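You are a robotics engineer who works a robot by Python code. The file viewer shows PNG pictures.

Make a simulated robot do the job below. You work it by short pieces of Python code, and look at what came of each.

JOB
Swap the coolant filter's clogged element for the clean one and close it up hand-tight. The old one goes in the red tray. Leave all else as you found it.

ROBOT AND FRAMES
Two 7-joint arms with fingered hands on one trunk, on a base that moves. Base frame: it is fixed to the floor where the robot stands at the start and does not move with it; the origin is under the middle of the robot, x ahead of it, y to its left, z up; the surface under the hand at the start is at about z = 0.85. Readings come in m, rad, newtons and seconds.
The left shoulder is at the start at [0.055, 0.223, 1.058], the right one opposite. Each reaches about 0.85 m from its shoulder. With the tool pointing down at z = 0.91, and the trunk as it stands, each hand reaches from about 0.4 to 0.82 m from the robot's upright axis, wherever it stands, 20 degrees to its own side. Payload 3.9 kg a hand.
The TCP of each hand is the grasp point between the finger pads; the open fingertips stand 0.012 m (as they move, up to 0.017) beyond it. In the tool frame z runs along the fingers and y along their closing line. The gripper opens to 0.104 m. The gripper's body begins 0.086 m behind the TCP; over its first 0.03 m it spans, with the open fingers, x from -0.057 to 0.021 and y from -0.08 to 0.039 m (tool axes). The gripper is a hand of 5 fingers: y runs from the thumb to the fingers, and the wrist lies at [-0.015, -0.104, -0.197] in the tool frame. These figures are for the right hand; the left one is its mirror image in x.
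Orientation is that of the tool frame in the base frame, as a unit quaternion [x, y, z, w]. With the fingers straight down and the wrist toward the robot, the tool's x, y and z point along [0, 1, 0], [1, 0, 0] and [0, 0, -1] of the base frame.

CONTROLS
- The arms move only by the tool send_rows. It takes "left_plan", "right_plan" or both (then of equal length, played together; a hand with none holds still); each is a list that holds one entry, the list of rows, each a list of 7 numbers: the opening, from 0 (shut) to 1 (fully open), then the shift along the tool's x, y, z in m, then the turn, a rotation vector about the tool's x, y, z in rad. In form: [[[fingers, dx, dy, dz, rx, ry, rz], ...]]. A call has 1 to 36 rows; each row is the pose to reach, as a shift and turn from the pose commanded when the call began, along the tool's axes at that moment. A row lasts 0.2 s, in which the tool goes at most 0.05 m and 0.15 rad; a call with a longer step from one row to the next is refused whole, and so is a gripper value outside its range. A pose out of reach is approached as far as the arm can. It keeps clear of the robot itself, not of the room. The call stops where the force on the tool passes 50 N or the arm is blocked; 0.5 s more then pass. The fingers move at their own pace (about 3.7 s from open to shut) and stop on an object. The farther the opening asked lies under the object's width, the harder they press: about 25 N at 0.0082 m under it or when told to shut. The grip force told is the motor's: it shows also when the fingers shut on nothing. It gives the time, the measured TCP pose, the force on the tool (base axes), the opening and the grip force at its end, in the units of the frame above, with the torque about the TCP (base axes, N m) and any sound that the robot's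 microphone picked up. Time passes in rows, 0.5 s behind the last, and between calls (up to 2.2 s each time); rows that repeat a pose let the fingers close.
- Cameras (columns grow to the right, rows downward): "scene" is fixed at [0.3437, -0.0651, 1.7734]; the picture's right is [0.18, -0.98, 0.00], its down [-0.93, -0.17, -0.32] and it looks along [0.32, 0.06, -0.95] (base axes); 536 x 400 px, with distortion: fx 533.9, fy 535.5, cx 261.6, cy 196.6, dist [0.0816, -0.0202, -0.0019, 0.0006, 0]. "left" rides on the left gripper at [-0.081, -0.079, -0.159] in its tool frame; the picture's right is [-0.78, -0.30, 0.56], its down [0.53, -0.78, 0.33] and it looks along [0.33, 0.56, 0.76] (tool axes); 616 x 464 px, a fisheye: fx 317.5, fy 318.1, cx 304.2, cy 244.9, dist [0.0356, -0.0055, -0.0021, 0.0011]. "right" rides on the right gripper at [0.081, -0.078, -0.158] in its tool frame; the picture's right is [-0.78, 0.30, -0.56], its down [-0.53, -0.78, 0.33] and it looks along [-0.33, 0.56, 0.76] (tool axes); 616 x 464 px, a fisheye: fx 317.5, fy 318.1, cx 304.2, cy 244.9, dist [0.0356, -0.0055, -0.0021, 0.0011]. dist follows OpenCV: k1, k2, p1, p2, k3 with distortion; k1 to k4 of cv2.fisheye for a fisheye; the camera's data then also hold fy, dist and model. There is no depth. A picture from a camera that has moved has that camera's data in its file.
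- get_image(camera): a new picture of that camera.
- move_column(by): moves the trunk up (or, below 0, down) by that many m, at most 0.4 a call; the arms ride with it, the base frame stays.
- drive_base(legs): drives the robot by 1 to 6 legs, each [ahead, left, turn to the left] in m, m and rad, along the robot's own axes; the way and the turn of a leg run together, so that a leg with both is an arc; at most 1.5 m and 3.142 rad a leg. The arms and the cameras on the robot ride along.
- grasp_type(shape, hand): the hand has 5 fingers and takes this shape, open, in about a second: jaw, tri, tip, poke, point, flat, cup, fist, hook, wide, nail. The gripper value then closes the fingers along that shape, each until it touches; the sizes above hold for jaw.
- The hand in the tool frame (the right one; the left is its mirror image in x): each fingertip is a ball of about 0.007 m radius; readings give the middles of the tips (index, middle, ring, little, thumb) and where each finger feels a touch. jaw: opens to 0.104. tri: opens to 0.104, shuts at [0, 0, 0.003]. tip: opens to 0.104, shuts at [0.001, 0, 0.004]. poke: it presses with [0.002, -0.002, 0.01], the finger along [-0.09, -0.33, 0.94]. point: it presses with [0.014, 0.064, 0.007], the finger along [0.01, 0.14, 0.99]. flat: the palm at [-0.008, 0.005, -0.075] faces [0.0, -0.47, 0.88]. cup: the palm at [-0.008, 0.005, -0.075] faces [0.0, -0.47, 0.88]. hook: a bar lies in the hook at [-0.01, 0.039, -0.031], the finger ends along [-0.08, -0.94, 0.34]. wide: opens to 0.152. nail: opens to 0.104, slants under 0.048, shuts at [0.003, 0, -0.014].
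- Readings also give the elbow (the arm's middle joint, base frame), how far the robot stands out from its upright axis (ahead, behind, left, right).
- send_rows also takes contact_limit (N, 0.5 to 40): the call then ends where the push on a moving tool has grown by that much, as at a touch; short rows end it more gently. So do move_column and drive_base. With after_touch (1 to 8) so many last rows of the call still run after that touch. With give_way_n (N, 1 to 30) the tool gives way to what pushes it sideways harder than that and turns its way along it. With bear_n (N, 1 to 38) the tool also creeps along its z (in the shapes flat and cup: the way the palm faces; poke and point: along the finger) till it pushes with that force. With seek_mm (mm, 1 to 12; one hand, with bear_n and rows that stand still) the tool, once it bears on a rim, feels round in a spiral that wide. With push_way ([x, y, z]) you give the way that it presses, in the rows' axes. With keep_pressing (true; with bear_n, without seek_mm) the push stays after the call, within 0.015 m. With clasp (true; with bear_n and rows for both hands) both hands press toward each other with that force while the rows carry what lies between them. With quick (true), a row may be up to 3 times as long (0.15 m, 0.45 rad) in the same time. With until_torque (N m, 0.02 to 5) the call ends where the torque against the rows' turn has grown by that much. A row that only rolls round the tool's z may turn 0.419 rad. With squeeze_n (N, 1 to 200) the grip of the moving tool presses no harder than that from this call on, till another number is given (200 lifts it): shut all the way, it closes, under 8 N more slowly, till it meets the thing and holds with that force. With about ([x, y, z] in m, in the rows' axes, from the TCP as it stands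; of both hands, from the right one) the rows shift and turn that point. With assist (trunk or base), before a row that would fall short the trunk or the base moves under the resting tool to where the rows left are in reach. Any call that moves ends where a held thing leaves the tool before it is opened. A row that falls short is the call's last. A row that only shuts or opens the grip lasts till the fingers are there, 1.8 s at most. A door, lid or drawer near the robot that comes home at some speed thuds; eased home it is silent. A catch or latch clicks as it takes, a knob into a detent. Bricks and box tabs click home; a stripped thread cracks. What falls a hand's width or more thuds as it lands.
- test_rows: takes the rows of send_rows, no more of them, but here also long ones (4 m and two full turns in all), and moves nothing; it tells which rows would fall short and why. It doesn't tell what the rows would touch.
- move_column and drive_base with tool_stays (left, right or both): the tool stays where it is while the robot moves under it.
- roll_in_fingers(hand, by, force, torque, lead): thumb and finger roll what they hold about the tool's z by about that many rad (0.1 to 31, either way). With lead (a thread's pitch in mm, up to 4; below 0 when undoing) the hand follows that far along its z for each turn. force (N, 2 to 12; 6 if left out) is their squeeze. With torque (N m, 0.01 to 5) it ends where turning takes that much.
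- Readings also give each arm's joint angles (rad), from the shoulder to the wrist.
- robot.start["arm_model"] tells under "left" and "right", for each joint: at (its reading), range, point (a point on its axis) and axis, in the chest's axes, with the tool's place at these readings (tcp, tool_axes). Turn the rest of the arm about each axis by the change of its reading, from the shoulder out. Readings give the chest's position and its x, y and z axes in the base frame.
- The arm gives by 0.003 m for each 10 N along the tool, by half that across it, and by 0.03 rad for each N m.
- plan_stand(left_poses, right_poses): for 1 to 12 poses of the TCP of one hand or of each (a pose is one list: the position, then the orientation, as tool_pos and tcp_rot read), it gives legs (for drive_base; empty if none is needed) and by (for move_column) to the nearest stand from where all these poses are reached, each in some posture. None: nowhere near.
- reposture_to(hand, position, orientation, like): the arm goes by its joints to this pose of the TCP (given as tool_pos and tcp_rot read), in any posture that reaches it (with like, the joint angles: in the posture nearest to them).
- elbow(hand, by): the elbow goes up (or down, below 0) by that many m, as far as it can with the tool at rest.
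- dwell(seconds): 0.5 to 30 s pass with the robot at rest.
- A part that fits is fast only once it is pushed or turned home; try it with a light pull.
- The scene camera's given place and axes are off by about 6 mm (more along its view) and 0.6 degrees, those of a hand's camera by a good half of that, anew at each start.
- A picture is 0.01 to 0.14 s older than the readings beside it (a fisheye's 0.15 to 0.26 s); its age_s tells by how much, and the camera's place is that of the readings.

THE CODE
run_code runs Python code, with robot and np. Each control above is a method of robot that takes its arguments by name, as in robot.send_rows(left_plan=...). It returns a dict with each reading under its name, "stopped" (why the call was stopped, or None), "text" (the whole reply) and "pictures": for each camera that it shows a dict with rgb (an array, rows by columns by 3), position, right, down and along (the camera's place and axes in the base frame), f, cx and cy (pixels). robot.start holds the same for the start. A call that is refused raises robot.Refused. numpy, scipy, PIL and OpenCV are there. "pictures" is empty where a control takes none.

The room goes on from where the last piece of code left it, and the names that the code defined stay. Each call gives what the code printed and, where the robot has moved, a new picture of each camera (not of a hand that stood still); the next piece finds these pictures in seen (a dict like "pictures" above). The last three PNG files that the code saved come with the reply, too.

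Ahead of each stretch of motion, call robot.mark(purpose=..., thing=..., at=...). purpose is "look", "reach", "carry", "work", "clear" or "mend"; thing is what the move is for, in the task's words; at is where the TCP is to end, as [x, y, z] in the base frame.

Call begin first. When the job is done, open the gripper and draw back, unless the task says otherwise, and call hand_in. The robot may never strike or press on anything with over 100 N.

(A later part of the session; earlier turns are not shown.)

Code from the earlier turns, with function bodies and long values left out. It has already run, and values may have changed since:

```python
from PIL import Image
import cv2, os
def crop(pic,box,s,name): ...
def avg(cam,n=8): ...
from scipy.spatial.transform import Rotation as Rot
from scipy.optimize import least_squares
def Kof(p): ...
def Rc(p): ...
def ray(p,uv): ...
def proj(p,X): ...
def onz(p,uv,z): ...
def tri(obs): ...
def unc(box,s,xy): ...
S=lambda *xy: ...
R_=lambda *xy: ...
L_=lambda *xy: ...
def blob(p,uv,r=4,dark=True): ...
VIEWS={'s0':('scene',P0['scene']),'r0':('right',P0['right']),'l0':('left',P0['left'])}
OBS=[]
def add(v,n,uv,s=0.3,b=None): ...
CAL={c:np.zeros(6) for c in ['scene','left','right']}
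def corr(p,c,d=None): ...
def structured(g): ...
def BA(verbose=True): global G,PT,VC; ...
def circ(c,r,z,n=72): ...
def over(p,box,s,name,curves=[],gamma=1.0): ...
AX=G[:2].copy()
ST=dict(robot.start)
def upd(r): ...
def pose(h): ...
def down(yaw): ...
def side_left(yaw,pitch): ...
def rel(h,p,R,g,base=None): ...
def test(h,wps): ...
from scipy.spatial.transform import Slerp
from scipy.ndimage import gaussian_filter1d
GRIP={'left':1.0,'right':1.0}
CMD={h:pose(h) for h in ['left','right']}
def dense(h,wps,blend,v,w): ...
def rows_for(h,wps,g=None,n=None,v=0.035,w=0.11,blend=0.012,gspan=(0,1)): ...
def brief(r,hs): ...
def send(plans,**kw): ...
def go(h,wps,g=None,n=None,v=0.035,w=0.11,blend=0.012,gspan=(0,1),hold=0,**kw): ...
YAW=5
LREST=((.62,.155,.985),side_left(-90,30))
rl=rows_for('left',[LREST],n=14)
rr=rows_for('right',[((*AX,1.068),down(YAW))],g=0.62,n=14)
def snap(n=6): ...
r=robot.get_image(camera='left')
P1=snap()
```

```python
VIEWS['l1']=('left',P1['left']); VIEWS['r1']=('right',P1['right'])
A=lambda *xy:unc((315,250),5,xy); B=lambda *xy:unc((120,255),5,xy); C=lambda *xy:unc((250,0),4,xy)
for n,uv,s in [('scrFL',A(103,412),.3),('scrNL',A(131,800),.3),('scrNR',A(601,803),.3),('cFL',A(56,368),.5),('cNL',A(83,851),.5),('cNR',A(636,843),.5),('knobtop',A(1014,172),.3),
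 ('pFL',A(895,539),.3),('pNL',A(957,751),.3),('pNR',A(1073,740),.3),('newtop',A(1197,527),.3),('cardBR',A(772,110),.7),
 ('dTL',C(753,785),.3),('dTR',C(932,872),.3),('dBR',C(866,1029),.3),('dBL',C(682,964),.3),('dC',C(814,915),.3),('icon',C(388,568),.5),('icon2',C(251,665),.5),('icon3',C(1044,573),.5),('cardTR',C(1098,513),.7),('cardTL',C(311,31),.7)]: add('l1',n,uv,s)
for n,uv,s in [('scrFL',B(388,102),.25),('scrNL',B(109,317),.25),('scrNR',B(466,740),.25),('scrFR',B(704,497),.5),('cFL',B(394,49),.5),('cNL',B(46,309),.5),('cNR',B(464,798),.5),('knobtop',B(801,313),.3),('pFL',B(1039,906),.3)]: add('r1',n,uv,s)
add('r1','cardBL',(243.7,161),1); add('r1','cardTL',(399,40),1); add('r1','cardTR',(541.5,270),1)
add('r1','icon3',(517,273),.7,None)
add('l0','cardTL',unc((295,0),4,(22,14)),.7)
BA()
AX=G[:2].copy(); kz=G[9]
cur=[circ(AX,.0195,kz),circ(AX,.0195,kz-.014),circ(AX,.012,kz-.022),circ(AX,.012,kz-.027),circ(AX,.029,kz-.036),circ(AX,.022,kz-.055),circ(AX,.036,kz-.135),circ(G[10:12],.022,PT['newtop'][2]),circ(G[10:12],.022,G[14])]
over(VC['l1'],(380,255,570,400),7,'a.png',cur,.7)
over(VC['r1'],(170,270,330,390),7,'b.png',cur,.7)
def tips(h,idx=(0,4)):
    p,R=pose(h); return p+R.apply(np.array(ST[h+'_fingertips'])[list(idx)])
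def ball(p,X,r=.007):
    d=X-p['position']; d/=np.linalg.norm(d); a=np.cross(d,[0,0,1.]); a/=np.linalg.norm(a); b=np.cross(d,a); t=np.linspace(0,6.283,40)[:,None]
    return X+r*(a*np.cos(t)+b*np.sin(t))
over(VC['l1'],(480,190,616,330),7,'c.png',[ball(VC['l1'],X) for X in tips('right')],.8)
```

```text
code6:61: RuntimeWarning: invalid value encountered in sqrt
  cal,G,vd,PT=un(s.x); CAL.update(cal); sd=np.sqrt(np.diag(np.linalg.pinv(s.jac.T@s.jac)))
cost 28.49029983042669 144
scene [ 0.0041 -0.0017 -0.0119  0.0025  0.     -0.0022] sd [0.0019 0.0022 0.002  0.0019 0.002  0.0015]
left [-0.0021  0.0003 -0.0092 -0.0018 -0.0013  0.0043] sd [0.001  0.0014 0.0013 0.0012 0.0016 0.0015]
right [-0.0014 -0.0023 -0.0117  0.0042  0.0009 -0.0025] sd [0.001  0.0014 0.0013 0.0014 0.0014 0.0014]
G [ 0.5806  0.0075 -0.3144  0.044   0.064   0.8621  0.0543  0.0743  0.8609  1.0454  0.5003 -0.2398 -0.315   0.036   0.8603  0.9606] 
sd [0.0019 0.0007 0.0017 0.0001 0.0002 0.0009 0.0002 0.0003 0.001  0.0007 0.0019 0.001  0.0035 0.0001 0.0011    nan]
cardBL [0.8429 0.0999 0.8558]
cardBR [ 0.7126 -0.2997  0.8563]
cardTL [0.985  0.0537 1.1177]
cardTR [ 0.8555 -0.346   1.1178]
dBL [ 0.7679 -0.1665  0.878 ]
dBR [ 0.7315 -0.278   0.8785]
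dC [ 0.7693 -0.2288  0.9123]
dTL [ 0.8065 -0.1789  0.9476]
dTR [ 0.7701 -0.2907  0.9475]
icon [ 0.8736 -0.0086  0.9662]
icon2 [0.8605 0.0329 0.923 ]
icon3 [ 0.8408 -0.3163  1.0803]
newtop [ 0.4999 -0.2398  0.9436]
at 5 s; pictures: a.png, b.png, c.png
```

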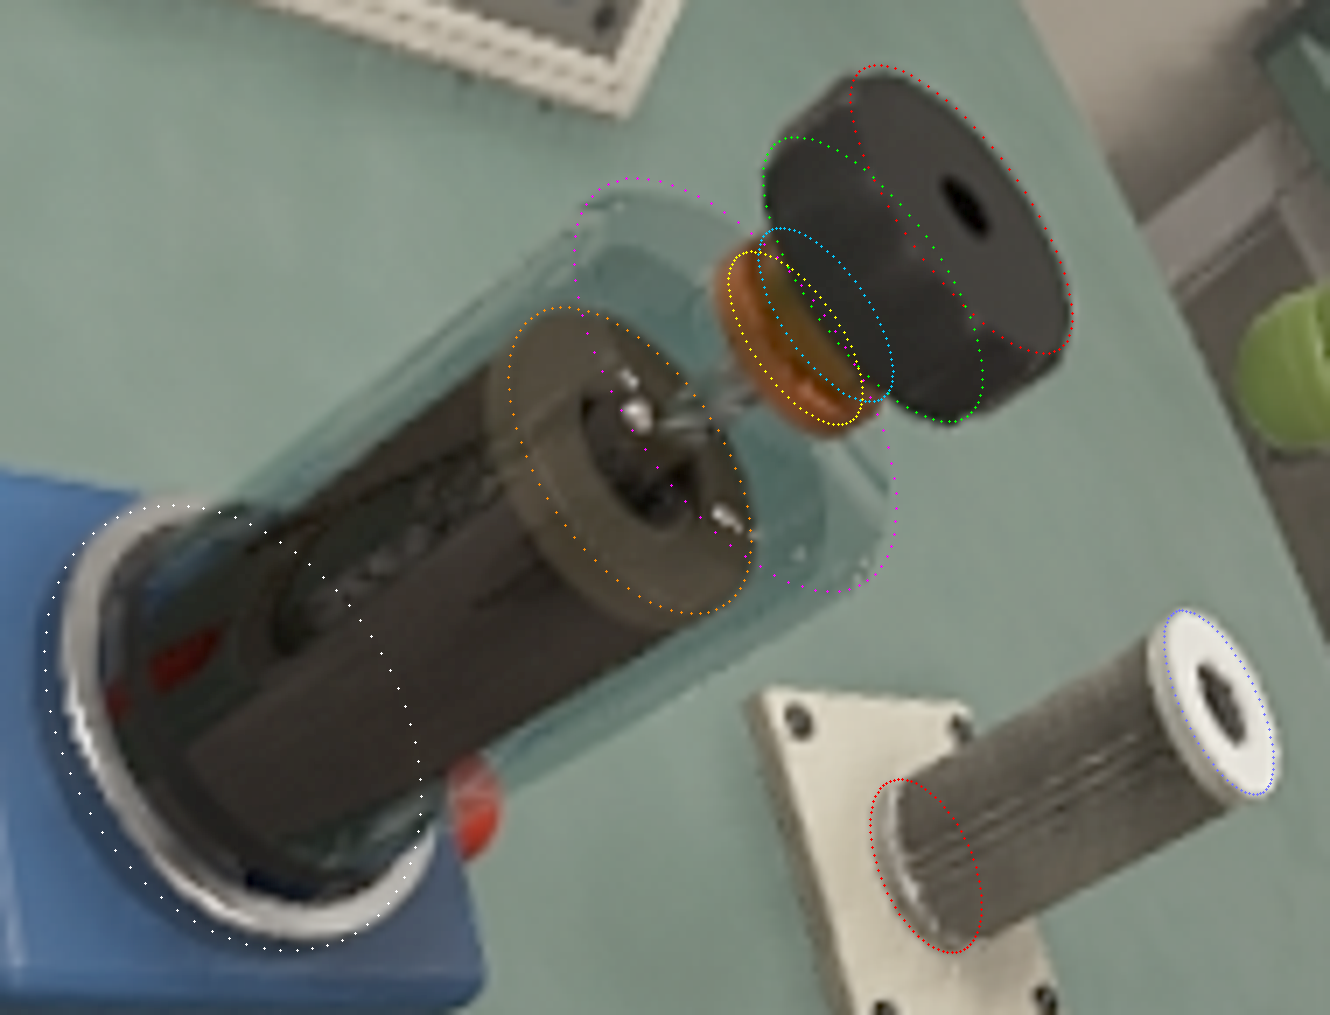

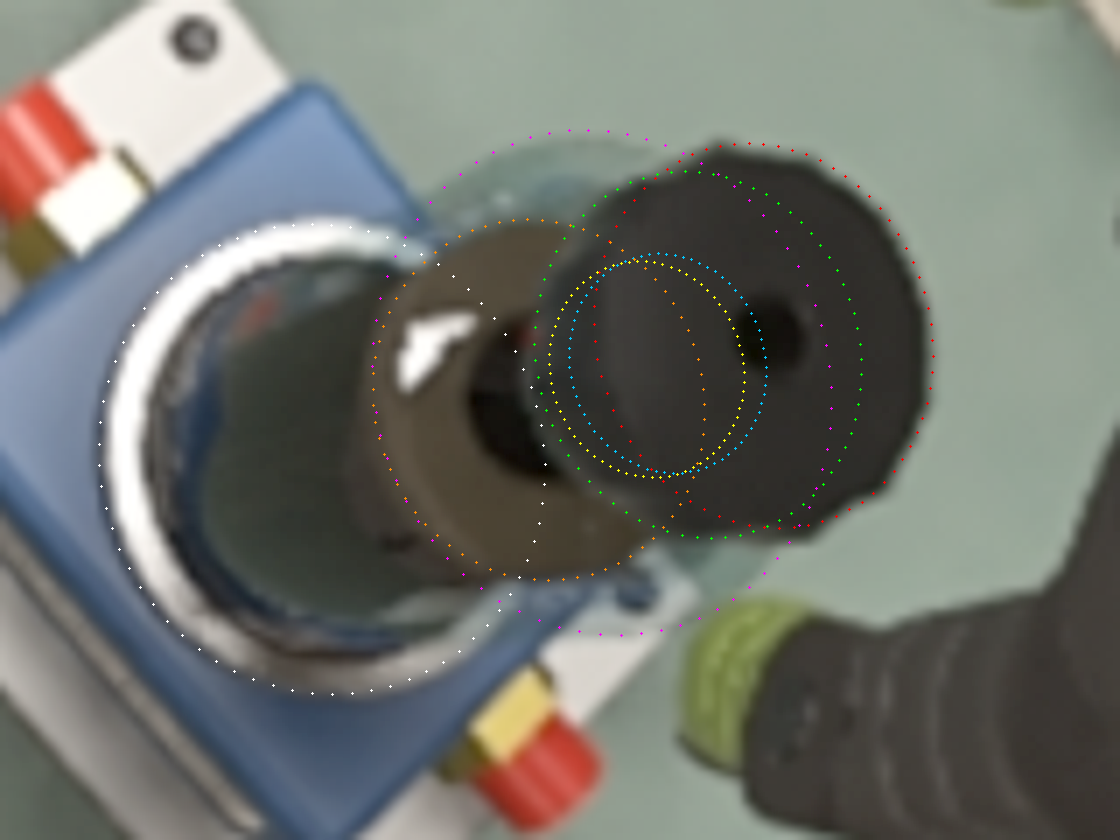

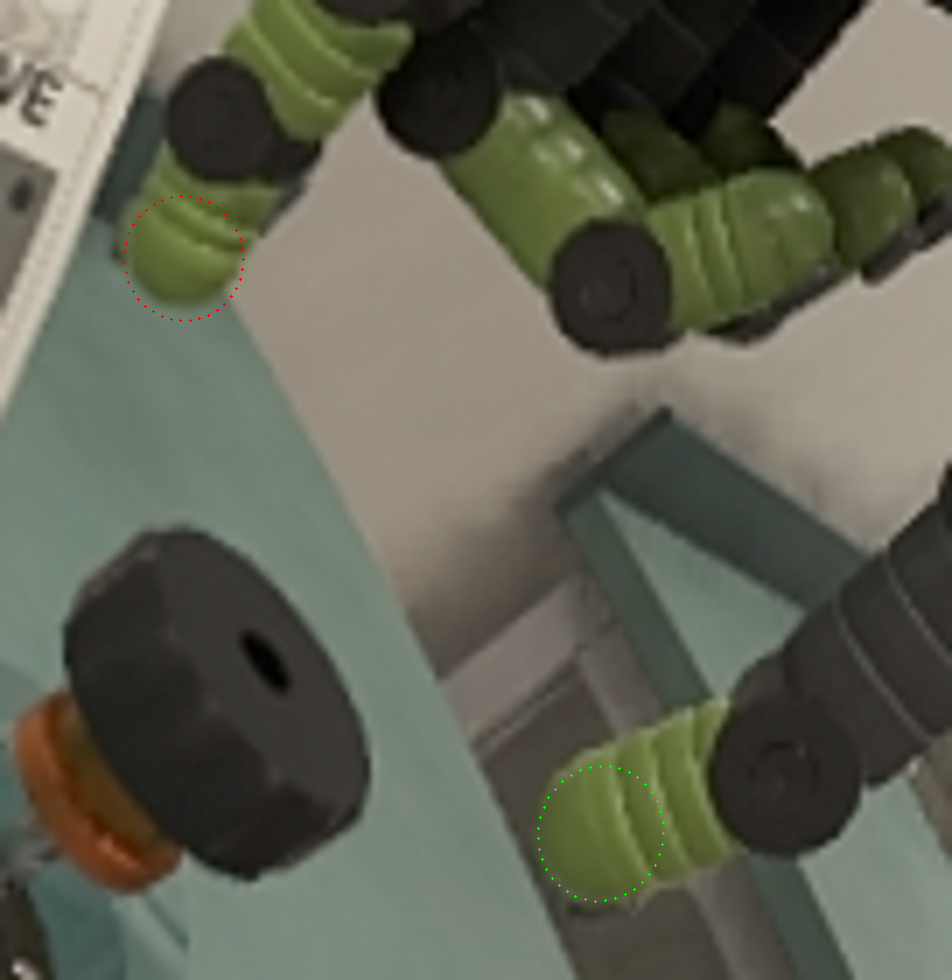

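```python
def tipsof(st,h,idx=(0,4)):
    return np.array(st[h+'_tool_pos'])+Rot.from_quat(st[h+'_tcp_rot']).apply(np.array(st[h+'_fingertips'])[list(idx)])
ST1=dict(ST)
def panel(items,name,s=9,hw=22,gamma=.75,cols=3):
    ims=[]
    for p,X,cur in items:
        u,v=proj(p,X)[0]; u,v=int(u),int(v)
        over(p,(u-hw,v-hw,u+hw,v+hw),s,'t.png',cur,gamma); im=np.array(Image.open('t.png'))
        cv2.putText(im,f'{u-hw},{v-hw}',(3,14),0,.5,(255,255,255)); ims.append(im)
    while len(ims)%cols: ims.append(0*ims[0])
    Image.fromarray(np.vstack([np.hstack(ims[i:i+cols]) for i in range(0,len(ims),cols)])).save(name); os.remove('t.png')
def it(v,X): 
    p=VC[v]; raw=VIEWS[v][1]; o,d=ray(p,proj(raw,X)[0]); Y=o+d*np.linalg.norm(X-o)
    return (p,X,[ball(p,X),ball(p,Y)])
panel([it('r0',X) for X in tipsof(robot.start,'right',(0,2,4))]+[it('l0',X) for X in tipsof(robot.start,'left',(0,2,4))]+[it('r1',X) for X in tipsof(ST1,'right')],'a.png')
panel([it('r1',X) for X in tipsof(ST1,'left')]+[it('l1',X) for X in tipsof(ST1,'right')],'b.png',cols=2)
```

```text
at 5 s; pictures: a.png, b.png
```

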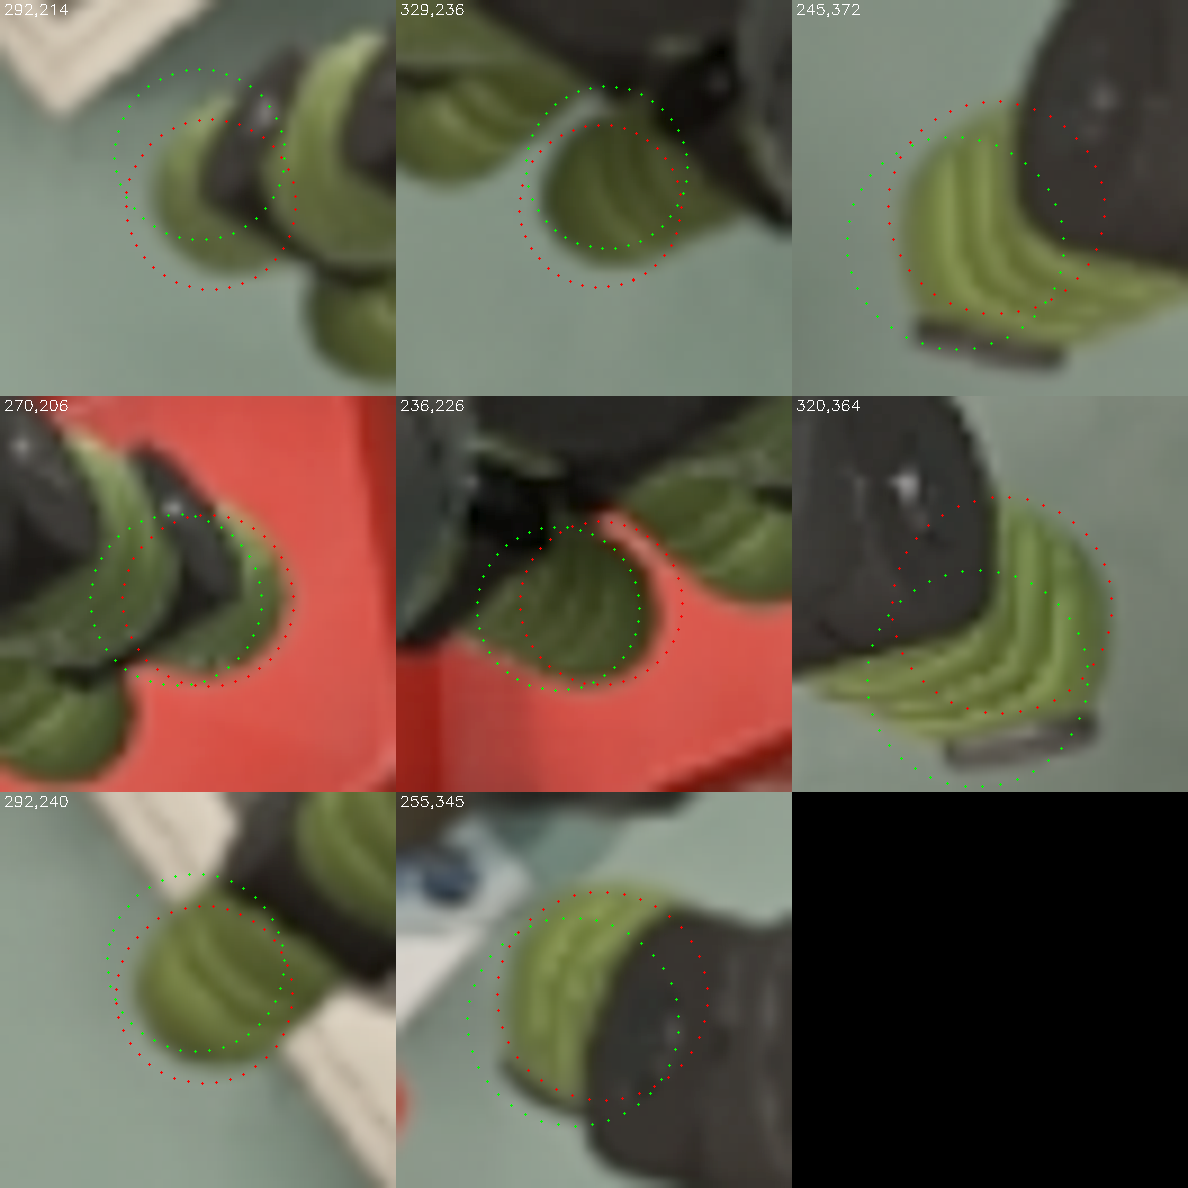

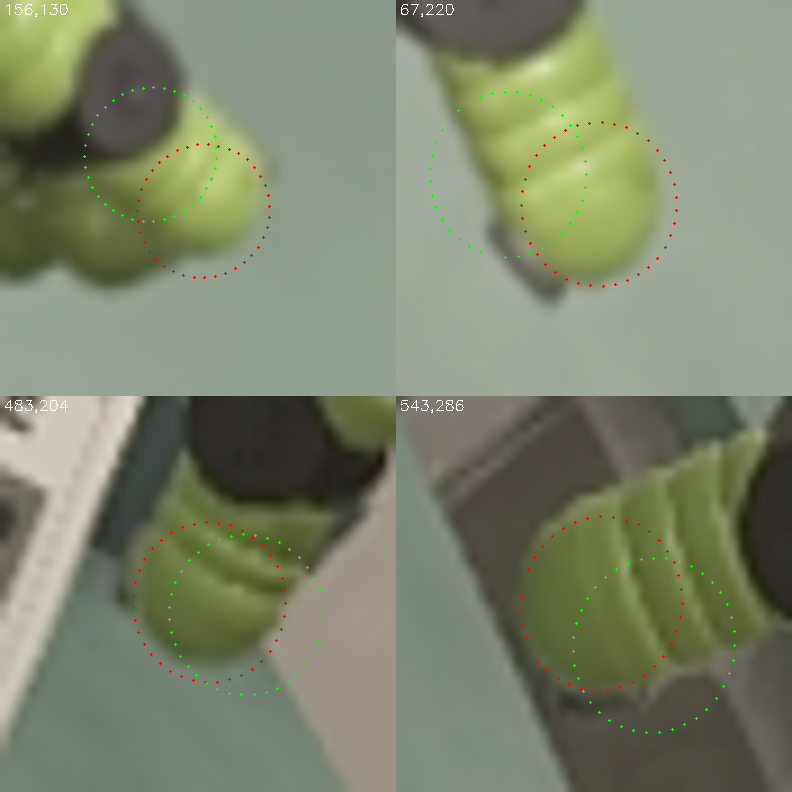

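```python
def sync(h): CMD[h]=pose(h)
def mark(p,t,at): robot.mark(purpose=p,thing=t,at=[float(x) for x in at])
sync('right')
tgt=(AX[0],AX[1]-0.0003,1.0415)
mark('reach',"the coolant filter's knob",tgt)
r=go('right',[(tgt,down(YAW))],g=0.47,n=5)
print(r['right_fingertips'])
def look(n=4):
    global PL,PR
    PL=corr(avg('left',n),'left'); PR=corr(avg('right',n),'right')
def view(X,cur=[],hw=60,s=7,name='a.png',gamma=.7,cams=None,tb=True):
    panel([(p,np.array(X,float),list(cur)+([ball(p,T) for T in tips('right')] if tb else [])) for p in (cams or [PL,PR])],name,s=s,hw=hw,gamma=gamma,cols=len(cams or [1,2]))
look(); view((*AX,1.035),[circ(AX,.0195,kz),circ(AX,.0195,kz-.014)],s=6)
```

```text
t 6.3 stopped: None
right pos [0.5827 0.0081 1.0406] err [ 2.059   0.8967 -0.9   ] rot err [-0.0016  0.0042  0.0033] 
  F [-0.8, -0.5, -0.1] T [-0.02, 0.03, 0.01] gap 0.0484 grip 0.1 q [2.012, 0.246, -1.398, 1.421, -1.904, 1.548, -2.077]
   right joints allow a turn about the tool's z of : [1.396, -0.698]
[[0.0006, 0.0306, 0.0039], [-0.0093, -0.005, -0.0474], [-0.0248, -0.0069, -0.0564], [-0.037, -0.0089, -0.0618], [0.0, -0.0333, 0.0033]]
at 6 s; pictures: scene, right, a.png
```

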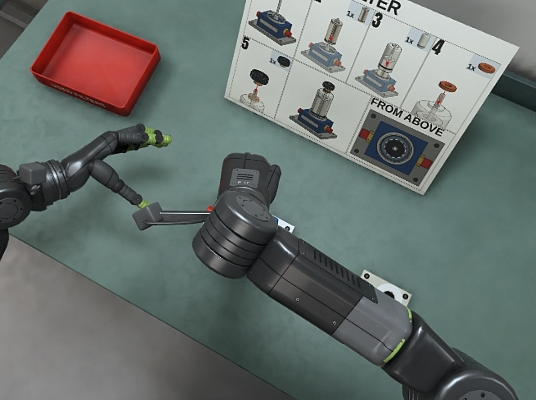

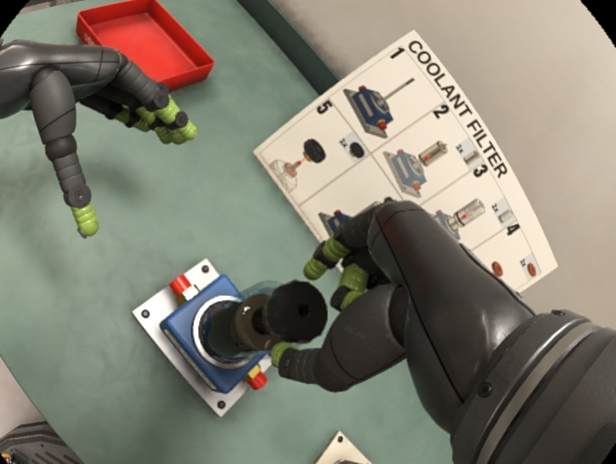

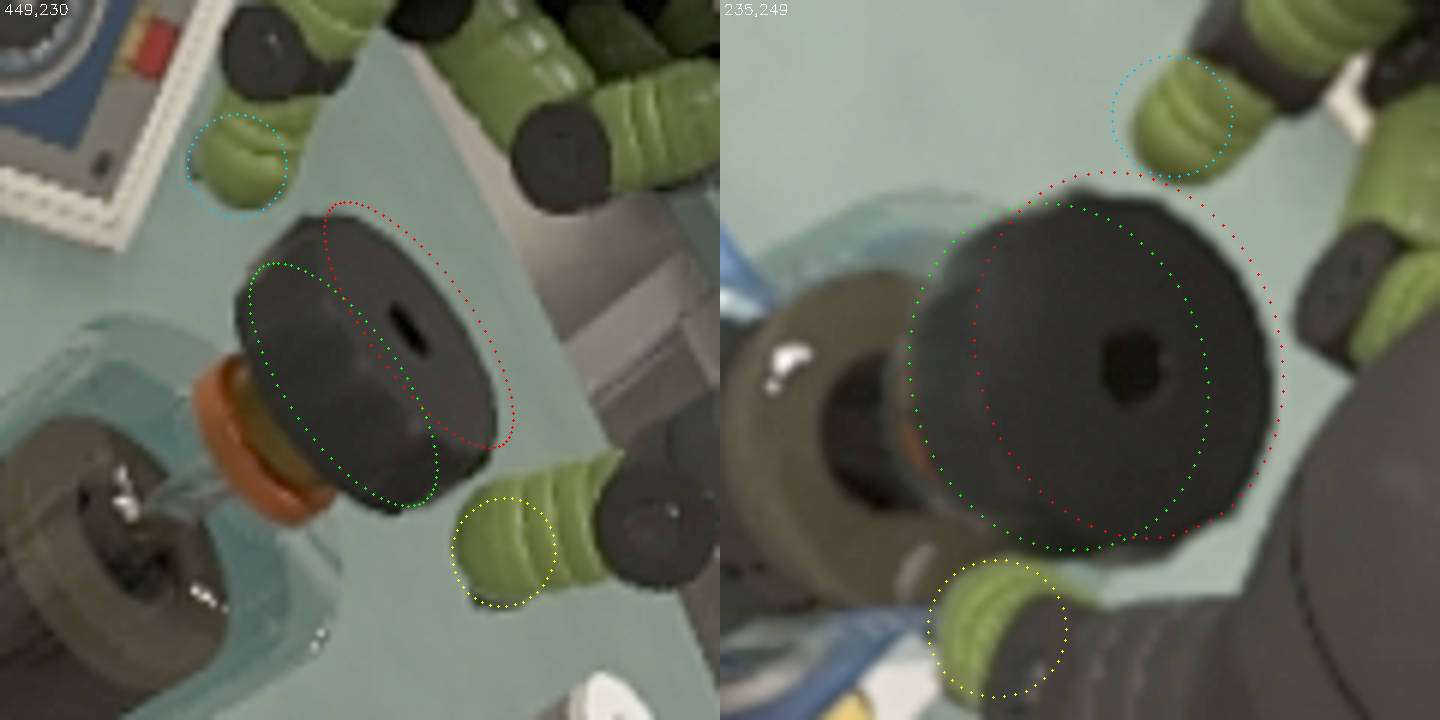

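```python
print(ST1['left_tool_pos'],ST['left_tool_pos'],ST1['left_tcp_rot'],ST['left_tcp_rot'],ST1['left_joint angles'],ST['left_joint angles'],ST1['chest position'],ST['chest position'],ST1['chest axes'],ST['chest axes'])
VIEWS['l2']=('left',avg('left',4)); VIEWS['r2']=('right',avg('right',4)); ST2=dict(ST)
VC['l2']=corr(VIEWS['l2'][1],'left'); VC['r2']=corr(VIEWS['r2'][1],'right')
cp=np.array([PT[n] for n in ['dBL','dBR','dTL','dTR','dC','icon','icon2','icon3']]); c0=cp.mean(0); cn=np.linalg.svd(cp-c0)[2][2]
def oncard(p,uv):
    o,d=ray(p,uv); return o+d*((c0-o)@cn)/(d@cn)
def gray(p): return cv2.GaussianBlur(p['rgb'].astype(np.float32).mean(2),(0,0),0.6)
LM={}
for n,vs in {'scrNL':['r1','l0','l1'],'scrNR':['r1','l0','l1'],'scrFL':['r1','l0','l1'],'scrFR':['r0'],'cNL':['r1','l1'],'cNR':['r1','l1'],'cFL':['r1','l1'],'pFL':['r0','l1'],'pNL':['r0','l1'],'pNR':['r0','l1']}.items():
    LM[n]=dict(n=np.array([0,0,1.]),r=.008,refs=[(v,[o[2] for o in OBS if o[0]==v and o[1]==n][0]) for v in vs])
mask=np.zeros((464,616),np.uint8); cv2.fillPoly(mask,[np.array([(330,18),(440,72),(518,130),(466,262),(310,212),(288,190),(285,130)])],255)
for i,uv in enumerate(cv2.goodFeaturesToTrack(gray(VC['l1']),30,0.03,22,mask=mask,blockSize=7)[:,0]):
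    n=f'k{i}'; LM[n]=dict(n=cn,r=.016,refs=[('l1',uv.astype(float))]); PT[n]=oncard(VC['l1'],uv); add('l1',n,uv,0.3)
def patch(p,g,X,a,b,h,step):
    k=np.arange(-h,h+1)*step; U,V=np.meshgrid(k,k); uv=proj(p,X+U.reshape(-1,1)*a+V.reshape(-1,1)*b).astype(np.float32)
    if uv.min()<1 or uv[:,0].max()>g.shape[1]-2 or uv[:,1].max()>g.shape[0]-2: return None
    return cv2.remap(g,uv[:,0].reshape(U.shape),uv[:,1].reshape(U.shape),cv2.INTER_CUBIC)
def track(p):
    g=gray(p); out={}
    for n,L in LM.items():
        X=PT[n]
        if (X-p['position'])@p['along']<0.02: continue
        un=lambda v:v/np.linalg.norm(v)
        v,uv=max(L['refs'],key=lambda q:un(VC[q[0]]['position']-X)@un(p['position']-X))
        o,d=ray(VC[v],uv); Xr=o+d*((X-o)@L['n'])/(d@L['n'])
        a=un(np.cross(L['n'],[1,0,0.])); b=np.cross(L['n'],a); st=L['r']/16
        T=patch(VC[v],gray(VC[v]),Xr,a,b,16,st); I=patch(p,g,X,a,b,26,st)
        if T is None or I is None: continue
        m=cv2.matchTemplate(I,T,cv2.TM_CCOEFF_NORMED); j,i=np.unravel_index(m.argmax(),m.shape)
        if m.max()<0.9 or min(i,j)==0 or max(i,j)==20: continue
        di=.5*(m[j,i-1]-m[j,i+1])/(m[j,i-1]-2*m[j,i]+m[j,i+1]); dj=.5*(m[j-1,i]-m[j+1,i])/(m[j-1,i]-2*m[j,i]+m[j+1,i])
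        out[n]=proj(p,X+(i+di-10)*st*a+(j+dj-10)*st*b)[0]
    return out
def addtrack(v):
    have={o[1] for o in OBS if o[0]==v}; t=track(VC[v])
    for n,uv in t.items():
        if n not in have: add(v,n,uv,0.3)
    print(v,len(t))
for v in VIEWS: addtrack(v)
FIX=[]
def BA(sp=.0008,sr=.002):
    global PT,G,VC
    st=structured(G); free=sorted({o[1] for o in OBS if o[1] not in st and sum(q[1]==o[1] for q in OBS)>1})
    vs=[v for v in VIEWS if VIEWS[v][0]!='scene']; cams=['scene','left','right']
    x0=np.r_[np.ravel([CAL[c] for c in cams]),G,np.zeros(6*len(vs)),np.ravel([PT[n] for n in free])]
    ks=[n for n in free if n[0]=='k' or n[0]=='d']
    def un(x):
        cal=dict(zip(cams,x[:18].reshape(3,6))); g=x[18:34]; vd=dict(zip(vs,x[34:34+6*len(vs)].reshape(-1,6)))
        pts=structured(g); pts.update(zip(free,x[34+6*len(vs):].reshape(-1,3))); return cal,g,vd,pts
    byv={v:[o for o in OBS if o[0]==v and (o[1] in st or o[1] in free)] for v in VIEWS}
    def res(x):
        cal,g,vd,pts=un(x); r=[]
        for v,(c,p) in VIEWS.items():
            ob=byv[v]
            if not ob: continue
            q=corr(p,c,cal[c]+vd.get(v,0))
            r.append(((proj(q,[pts[o[1]] for o in ob])-[o[2] for o in ob])/np.array([o[3] for o in ob])[:,None]).ravel())
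        r.append(cal['scene']/[.004,.004,.012,.007,.007,.007])
        for c in cams[1:]: r.append(cal[c]/[.0025,.0025,.008,.004,.004,.004])
        for v in vs: r.append(vd[v]/[sp,sp,sp,sr,sr,sr])
        for v,X,uv,s in FIX: r.append((proj(corr(VIEWS[v][1],VIEWS[v][0],cal[VIEWS[v][0]]),X)[0]-uv)/s)
        K=np.array([pts[n] for n in ks]); K=K-K.mean(0); nn=np.linalg.eigh(K.T@K)[1][:,0]; nn*=np.sign(nn[2]); r.append(K@nn/.0005)
        r.append([(g[5]-g[14])/.003,g[15]-1])
        return np.concatenate(r)
    s=least_squares(res,x0,x_scale=1e-3,loss='soft_l1',f_scale=2.5,max_nfev=12)
    cal,G,vd,P_=un(s.x); PT.update(P_); CAL.update(cal); sd=np.sqrt(np.diag(np.linalg.inv(s.jac.T@s.jac)))
    VC={v:corr(p,c,cal[c]+vd.get(v,0)) for v,(c,p) in VIEWS.items()}
    print('cost',s.cost,len(s.fun)-len(x0))
    for i,c in enumerate(cams): print(c,cal[c],'sd',sd[6*i:6*i+6])
    print('G',G,'\nsd',sd[18:34]); print('newtop',PT['newtop'])
    for v in vs: print(v,np.round(vd[v]*1000,1))
def fx(v,X,box,off,xy,s=1.5): FIX.append((v,X,np.array(unc(box,9,(xy[0]-off[0],xy[1]-off[1]))),s))
T=tipsof(robot.start,'right',(0,2,4)); fx('r0',T[0],(292,214),(0,0),(215,197)); fx('r0',T[1],(329,236),(396,0),(603,204)); fx('r0',T[2],(245,372),(792,0),(1000,220))
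T=tipsof(robot.start,'left',(0,2,4)); fx('l0',T[0],(270,206),(0,396),(212,595)); fx('l0',T[1],(236,226),(396,396),(597,612)); fx('l0',T[2],(320,364),(792,396),(1003,618))
T=tipsof(ST1,'right'); fx('r1',T[0],(292,240),(0,792),(204,994)); fx('r1',T[1],(255,345),(396,792),(606,998))
BA()
```

```text
[0.6193, 0.1536, 0.986] [0.6207, 0.1545, 0.9861] [0.614, 0.611, -0.354, 0.354] [0.614, 0.611, -0.354, 0.354] [1.079, 0.691, -0.461, 1.583, 1.435, -1.07, 0.831] [1.077, 0.691, -0.459, 1.581, 1.436, -1.07, 0.827] [0.0175, 0.0017, 1.0642] [0.0176, 0.0018, 1.0642] [[0.9875, -0.0002, -0.1576], [0.0, 1.0, -0.0011], [0.1576, 0.0011, 0.9875]] [[0.9875, -0.0002, -0.1578], [0.0, 1.0, -0.0012], [0.1578, 0.0012, 0.9875]]
s0 30
r0 33
l0 21
l1 39
r1 27
l2 39
r2 28
cost 39.12497573494862 464
scene [ 0.0049 -0.0018 -0.011   0.0024 -0.0004 -0.001 ] sd [0.0016 0.0016 0.0021 0.0016 0.0017 0.0016]
left [-0.0018 -0.     -0.0081 -0.0018 -0.001   0.0049] sd [0.0006 0.0006 0.001  0.0014 0.0016 0.0017]
right [-0.0016 -0.0026 -0.0106  0.0027  0.001  -0.0017] sd [0.0005 0.0005 0.001  0.0016 0.0016 0.0017]
G [ 0.5811  0.0072 -0.3155  0.0441  0.0641  0.8605  0.0544  0.0743  0.8592  1.0441  0.5004 -0.2402 -0.3166  0.036   0.8588  0.9829] 
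sd [0.0007 0.0006 0.0018 0.0001 0.0002 0.0013 0.0002 0.0002 0.0013 0.001  0.0008 0.0011 0.0033 0.0001 0.0014 1.    ]
newtop [ 0.5001 -0.2401  0.9422]
r0 [-0.1  0.  -0.1  0.7 -0.7  0.3]
l0 [ 0.3 -0.3  0.2  0.5  0.8  1.5]
l1 [-1.   0.6 -0.2 -1.1 -1.  -0.3]
r1 [-0.2  0.3  0.4 -0.7  0.9 -1. ]
l2 [ 1.1 -0.  -0.1 -0.3  0.6 -0.1]
r2 [ 0.3 -0.9 -0.4  1.   0.2  0.1]
at 6 s; pictures: none, as the robot has not moved
```

```python
AX=G[:2].copy(); kz=G[9]
VIS={}
def locate(c,n=4):
    raw=avg(c,n); p0=corr(raw,c); p=p0
    t=track(p); ns=list(t)
    if len(ns)>=3:
        X=np.array([PT[k] for k in ns]); U=np.array([t[k] for k in ns])
        s=least_squares(lambda d:np.r_[((proj(corr(p0,c,d),X)-U)/.3).ravel(),d/[.0008,.0008,.0008,.0015,.0015,.0015]],np.zeros(6),x_scale=1e-3,loss='soft_l1',f_scale=2)
        p=corr(p0,c,s.x)
    tp,tR=pose(c); D=Rc(p)@Rc(p0).T
    VIS[c]=(p['position']+D@(tp-p0['position']),Rot.from_matrix(D)*tR); p['raw']=raw; p['nlm']=len(ns); p['tcp']=VIS[c]
    return p
def tips(h,idx=(0,4)):
    p,R=VIS[h]; return p+R.apply(np.array(ST[h+'_fingertips'])[list(idx)])
def look(n=4):
    global PL,PR
    PL=locate('left',n); PR=locate('right',n)
    for c,p in [('left',PL),('right',PR)]: print(c,'landmarks',p['nlm'],'vis tcp',VIS[c][0],'read',pose(c)[0],'z axis',VIS[c][1].apply([0,0,1]))
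look(); print(tips('right'),tips('right').mean(0)); view((*AX,1.035),[circ(AX,.0195,kz),circ(AX,.0195,kz-.014)],s=6)
```

```text
left landmarks 39 vis tcp [0.6203 0.1535 0.9865] read [0.6207 0.1545 0.9861] z axis [-0.0027 -0.8668 -0.4986]
right landmarks 28 vis tcp [0.5834 0.0086 1.0415] read [0.5827 0.0081 1.0406] z axis [-0.0033 -0.0014 -1.    ]
[[0.6138 0.012  1.0375]
 [0.5502 0.0056 1.0383]] [0.582  0.0088 1.0379]
at 6 s; pictures: a.png
```

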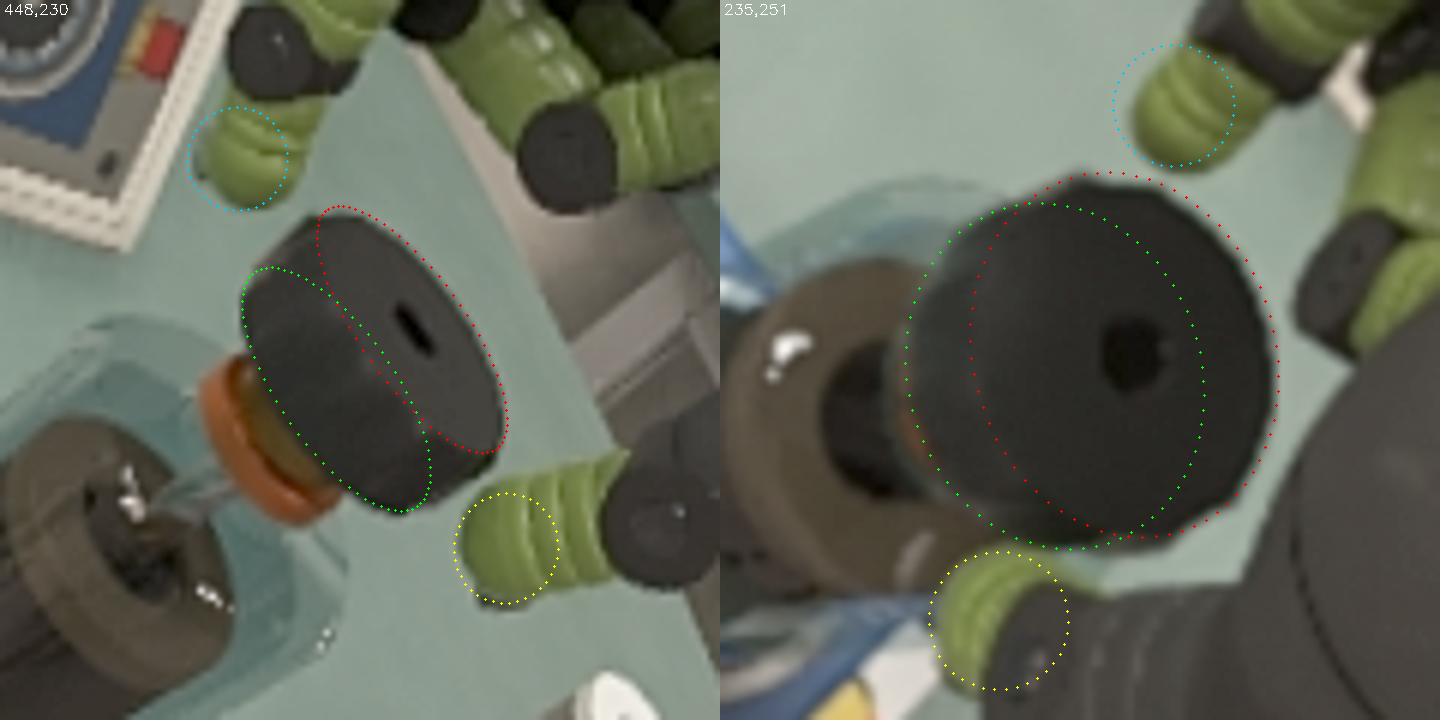

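```python
def vsync(h): CMD[h]=(VIS[h][0].copy(),CMD[h][1])
vsync('right')
tgt=np.array([AX[0]+.0004,AX[1]-.0002,1.0404])
mark('reach',"the coolant filter's knob",tgt)
rw=[rel('right',tgt,down(YAW),g,CMD['right']) for g in (0.44,0.41,0.0)]
r=send({'right':rw},squeeze_n=12)
print(r['text'])
look(); view((*AX,1.035),[circ(AX,.0195,kz),circ(AX,.0195,kz-.014)],s=6)
```

```text
t 8.1 stopped: None
right pos [0.58   0.0072 1.0397] err [-1.5358  0.1707 -0.7   ] rot err [-0.003   0.0027  0.0033] 
  F [0.2, 0.0, 0.5] T [-0.01, -0.06, -0.02] gap 0.0352 grip 11.8 q [2.012, 0.255, -1.398, 1.438, -1.904, 1.552, -2.066]
   left_mean force : [0.02, -0.18, 0.04]
   right_mean force : [-0.28, 0.02, 0.28]
   right_touch : [[0.0014, 0.0223, 0.0041], None, None, None, [0.0004, -0.0177, 0.0031]]
   right joints allow a turn about the tool's z of : [1.396, -0.698]
time_s: 8.1
left_tool_pos: [0.6206, 0.1543, 0.9862]
left_tcp_rot: [0.614, 0.611, -0.354, 0.354]
left_force: [-0.1, 0.3, -0.7]
left_mean force: [0.02, -0.18, 0.04]
left_torque: [0.0, -0.01, 0.04]
left_finger_gap: 0.1037
left_grip_force: 0.0
left_shape: jaw
left_fingertips: [[-0.0054, 0.0579, 0.0026], [0.0106, 0.0587, 0.0041], [0.027, 0.0599, 0.0003], [0.0428, 0.0578, -0.0188], [-0.0006, -0.0591, 0.0017]]
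left_joint angles: [1.077, 0.691, -0.459, 1.581, 1.436, -1.07, 0.827]
left_elbow: [0.2741, 0.4253, 0.9188]
right_tool_pos: [0.58, 0.0072, 1.0397]
right_tcp_rot: [0.674, 0.738, -0.002, 0.0]
right_force: [0.2, 0.0, 0.5]
right_mean force: [-0.28, 0.02, 0.28]
right_torque: [-0.01, -0.06, -0.02]
right_finger_gap: 0.0352
right_grip_force: 11.8
right_shape: tip
right_fingertips: [[0.0006, 0.0259, 0.0045], [-0.0092, -0.0048, -0.0541], [-0.0253, -0.0076, -0.0607], [-0.0359, -0.0085, -0.0662], [0.0003, -0.0242, 0.0034]]
right_touch: [[0.0014, 0.0223, 0.0041], -, -, -, [0.0004, -0.0177, 0.0031]]
right_joint angles: [2.012, 0.255, -1.398, 1.438, -1.904, 1.552, -2.066]
right_elbow: [0.3627, -0.2855, 1.1516]
right joints allow a turn about the tool's z of: [1.396, -0.698]
trunk travel left (down, up): [-0.182, 0.21]
robot x, y, heading: [-0.0022, 0.003, 0.003]
stands out: [0.696, 0.42, 0.504, 0.354]
chest position: [0.0175, 0.0017, 1.0642]
chest axes: [[0.9875, -0.0002, -0.1577], [0.0, 1.0, -0.0011], [0.1577, 0.0011, 0.9875]]
left landmarks 39 vis tcp [0.6203 0.1534 0.9866] read [0.6206 0.1543 0.9862] z axis [-0.0027 -0.8668 -0.4987]
right landmarks 30 vis tcp [0.5804 0.007  1.04  ] read [0.58   0.0072 1.0397] z axis [-0.0028 -0.003  -1.    ]
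at 8 s; pictures: scene, right, a.png
```

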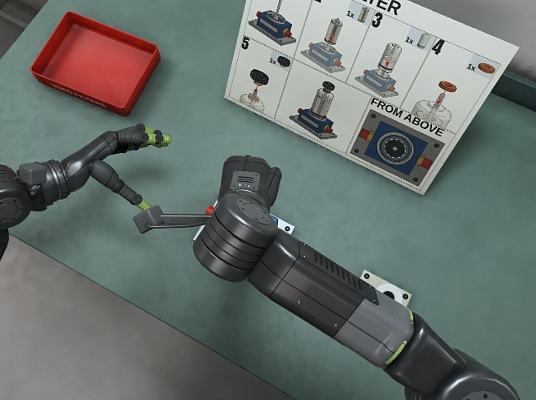

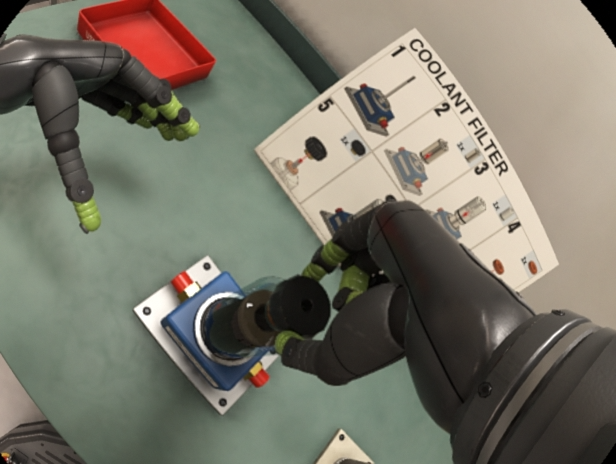

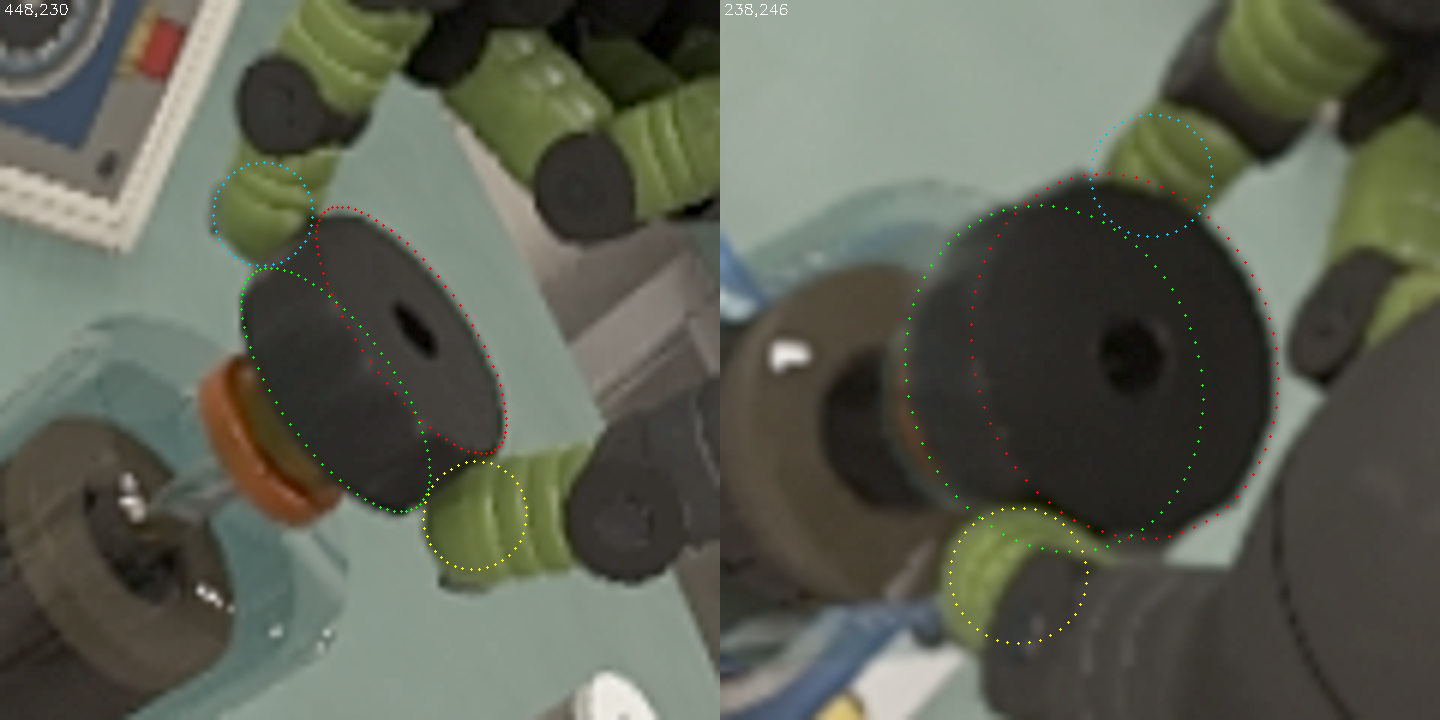

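```python
mark('work',"the coolant filter's knob",tgt+[0,0,.002])
PLk0,PRk0=PL,PR
r=upd(robot.roll_in_fingers(hand='right',by=-6.28,force=10,torque=1.0,lead=-1.5))
brief(r,['right']); print(r['text'][:600]); print(r['right_fingertips'])
look(); view((*AX,1.035),[circ(AX,.0195,kz),circ(AX,.0195,kz-.014)],s=6)
```

```text
t 65.0 stopped: None
right pos [0.5804 0.0082 1.0415] err [-1.1358  1.1707  1.1   ] rot err [-0.0018  0.0098  0.0018] 
  F [-0.4, -0.8, 0.3] T [0.04, 0.01, 0.02] gap 0.049 grip 0.1 q [2.073, 0.255, -1.482, 1.422, -1.829, 1.496, -2.056]
   left_mean force : [-0.26, -0.09, -0.09]
   right_mean force : [0.6, -0.13, -0.33]
   fingers rolled : -6.283
   strokes : 6
time_s: 65.0
left_tool_pos: [0.6207, 0.1544, 0.9861]
left_tcp_rot: [0.614, 0.611, -0.354, 0.354]
left_force: [0.1, -0.8, -0.5]
left_mean force: [-0.26, -0.09, -0.09]
left_torque: [-0.02, -0.04, 0.01]
left_finger_gap: 0.1037
left_grip_force: 0.1
left_shape: jaw
left_fingertips: [[-0.0054, 0.0579, 0.0026], [0.0106, 0.0587, 0.0041], [0.027, 0.0599, 0.0003], [0.0428, 0.0578, -0.0188], [-0.0006, -0.0591, 0.0017]]
left_joint angles: [1.077, 0.691, -0.459, 1.581, 1.436, -1.07, 0.827]
left_elbow: [0.2741, 0.4253, 0.9188]
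right_tool_pos: [0.5804, 0.0082, 1.0415]
right_tcp_rot: [0.675, 0.738, -0.004, -0
[[-0.0003, 0.0316, 0.0041], [-0.0087, -0.0037, -0.0476], [-0.0249, -0.007, -0.056], [-0.0372, -0.0092, -0.0617], [0.0008, -0.0328, 0.0033]]
left landmarks 39 vis tcp [0.6202 0.1535 0.9867] read [0.6207 0.1544 0.9861] z axis [-0.0026 -0.8669 -0.4986]
right landmarks 30 vis tcp [0.5809 0.0093 1.042 ] read [0.5804 0.0082 1.0415] z axis [-0.0094 -0.0016 -1.    ]
at 65 s; pictures: scene, right, a.png
```

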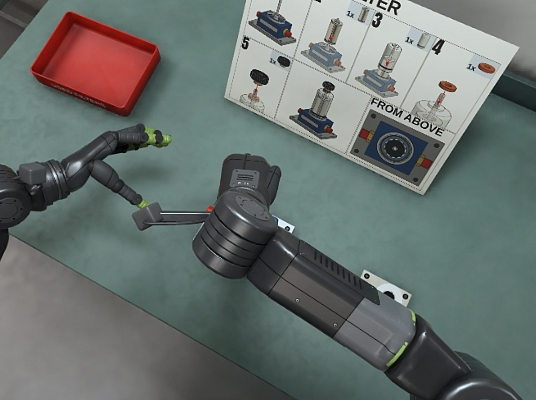

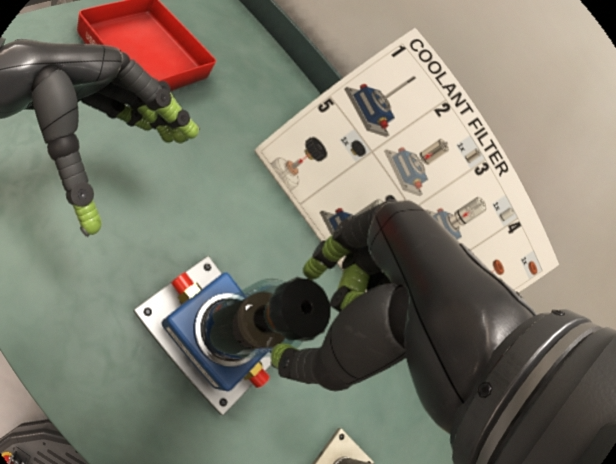

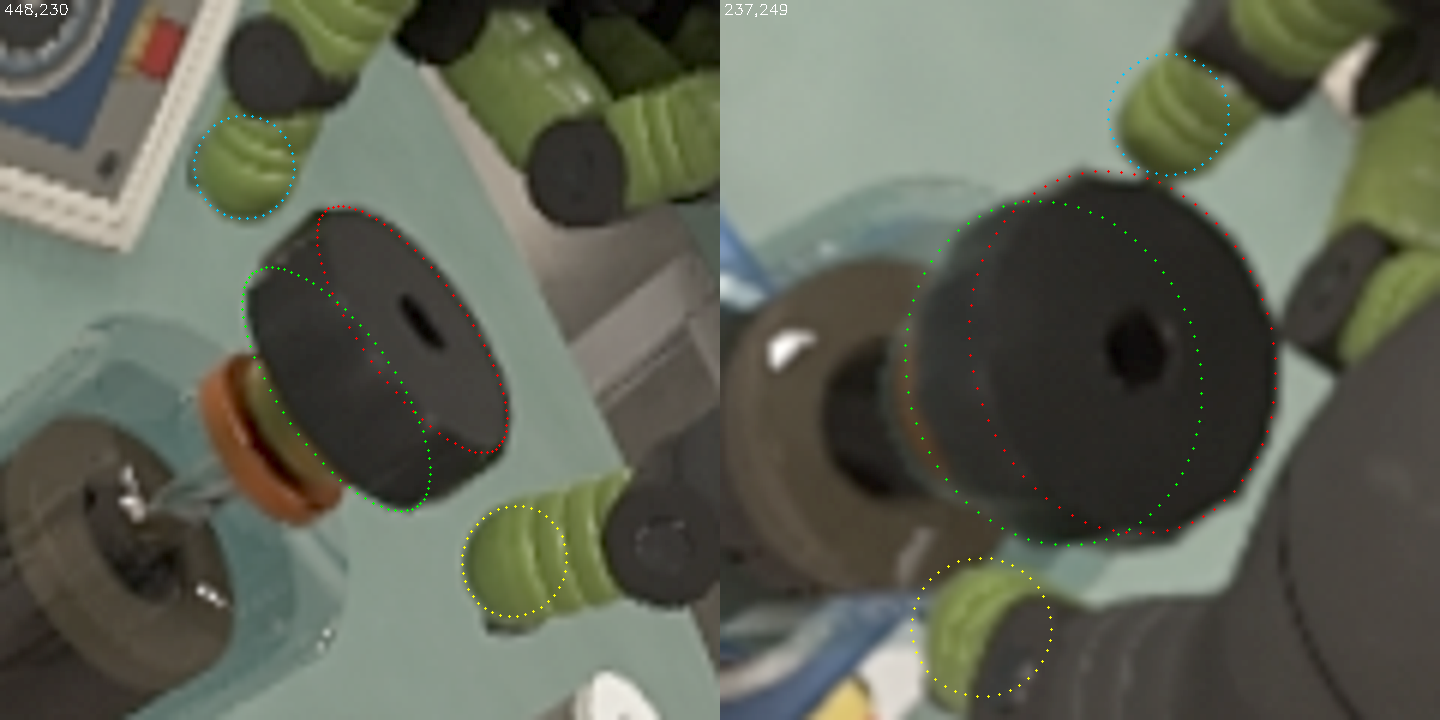

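```python
def zon(p,uv,ax=None):
    ax=AX if ax is None else ax
    s=least_squares(lambda z:proj(p,(*ax,z[0]))[0]-uv,[1.03]); return s.x[0],s.fun
def knobz(p,z0):
    uv=blob(p,proj(p,(*AX,z0))[0],r=7); return zon(p,uv)
print(knobz(PLk0,kz),knobz(PL,kz+.0015))
```

```text
(np.float64(1.043885462929396), array([-0.3546, -0.4418])) (np.float64(1.0450341201908464), array([-0.1121, -0.1392]))
at 65 s; pictures: none, as the robot has not moved
```

```python
mark('work',"the coolant filter's knob",tgt+[0,0,.008])
r=upd(robot.roll_in_fingers(hand='right',by=-25,force=7,lead=-1.25))
brief(r,['right']); print(r['right_fingertips'])
look(); view((*AX,1.035),[circ(AX,.0195,kz),circ(AX,.0195,kz-.014)],s=6)
```

```text
t 129.1 stopped: None
right pos [0.5824 0.0065 1.0446] err [ 0.8642 -0.5293  4.2   ] rot err [-0.0151  0.0193  0.3402] 
  F [-0.1, 0.6, -0.1] T [0.0, -0.05, 0.0] gap 0.0458 grip 0.0 q [2.051, 0.314, -1.456, 1.405, -1.705, 1.354, -2.435]
   left_mean force : [0.04, -0.26, 0.09]
   right_mean force : [0.2, 0.16, -0.05]
   fingers rolled : -7.679
   strokes : 7
[[0.0, 0.0298, 0.0036], [-0.0087, -0.0037, -0.0476], [-0.0252, -0.0071, -0.0589], [-0.0367, -0.0066, -0.0651], [-0.0002, -0.0312, 0.0027]]
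left landmarks 39 vis tcp [0.6202 0.1534 0.9868] read [0.6207 0.1544 0.9861] z axis [-0.0024 -0.8668 -0.4986]
right landmarks 23 vis tcp [0.5823 0.0085 1.0452] read [0.5824 0.0065 1.0446] z axis [-0.016  -0.0173 -0.9997]
at 129 s; pictures: scene, right, a.png
```

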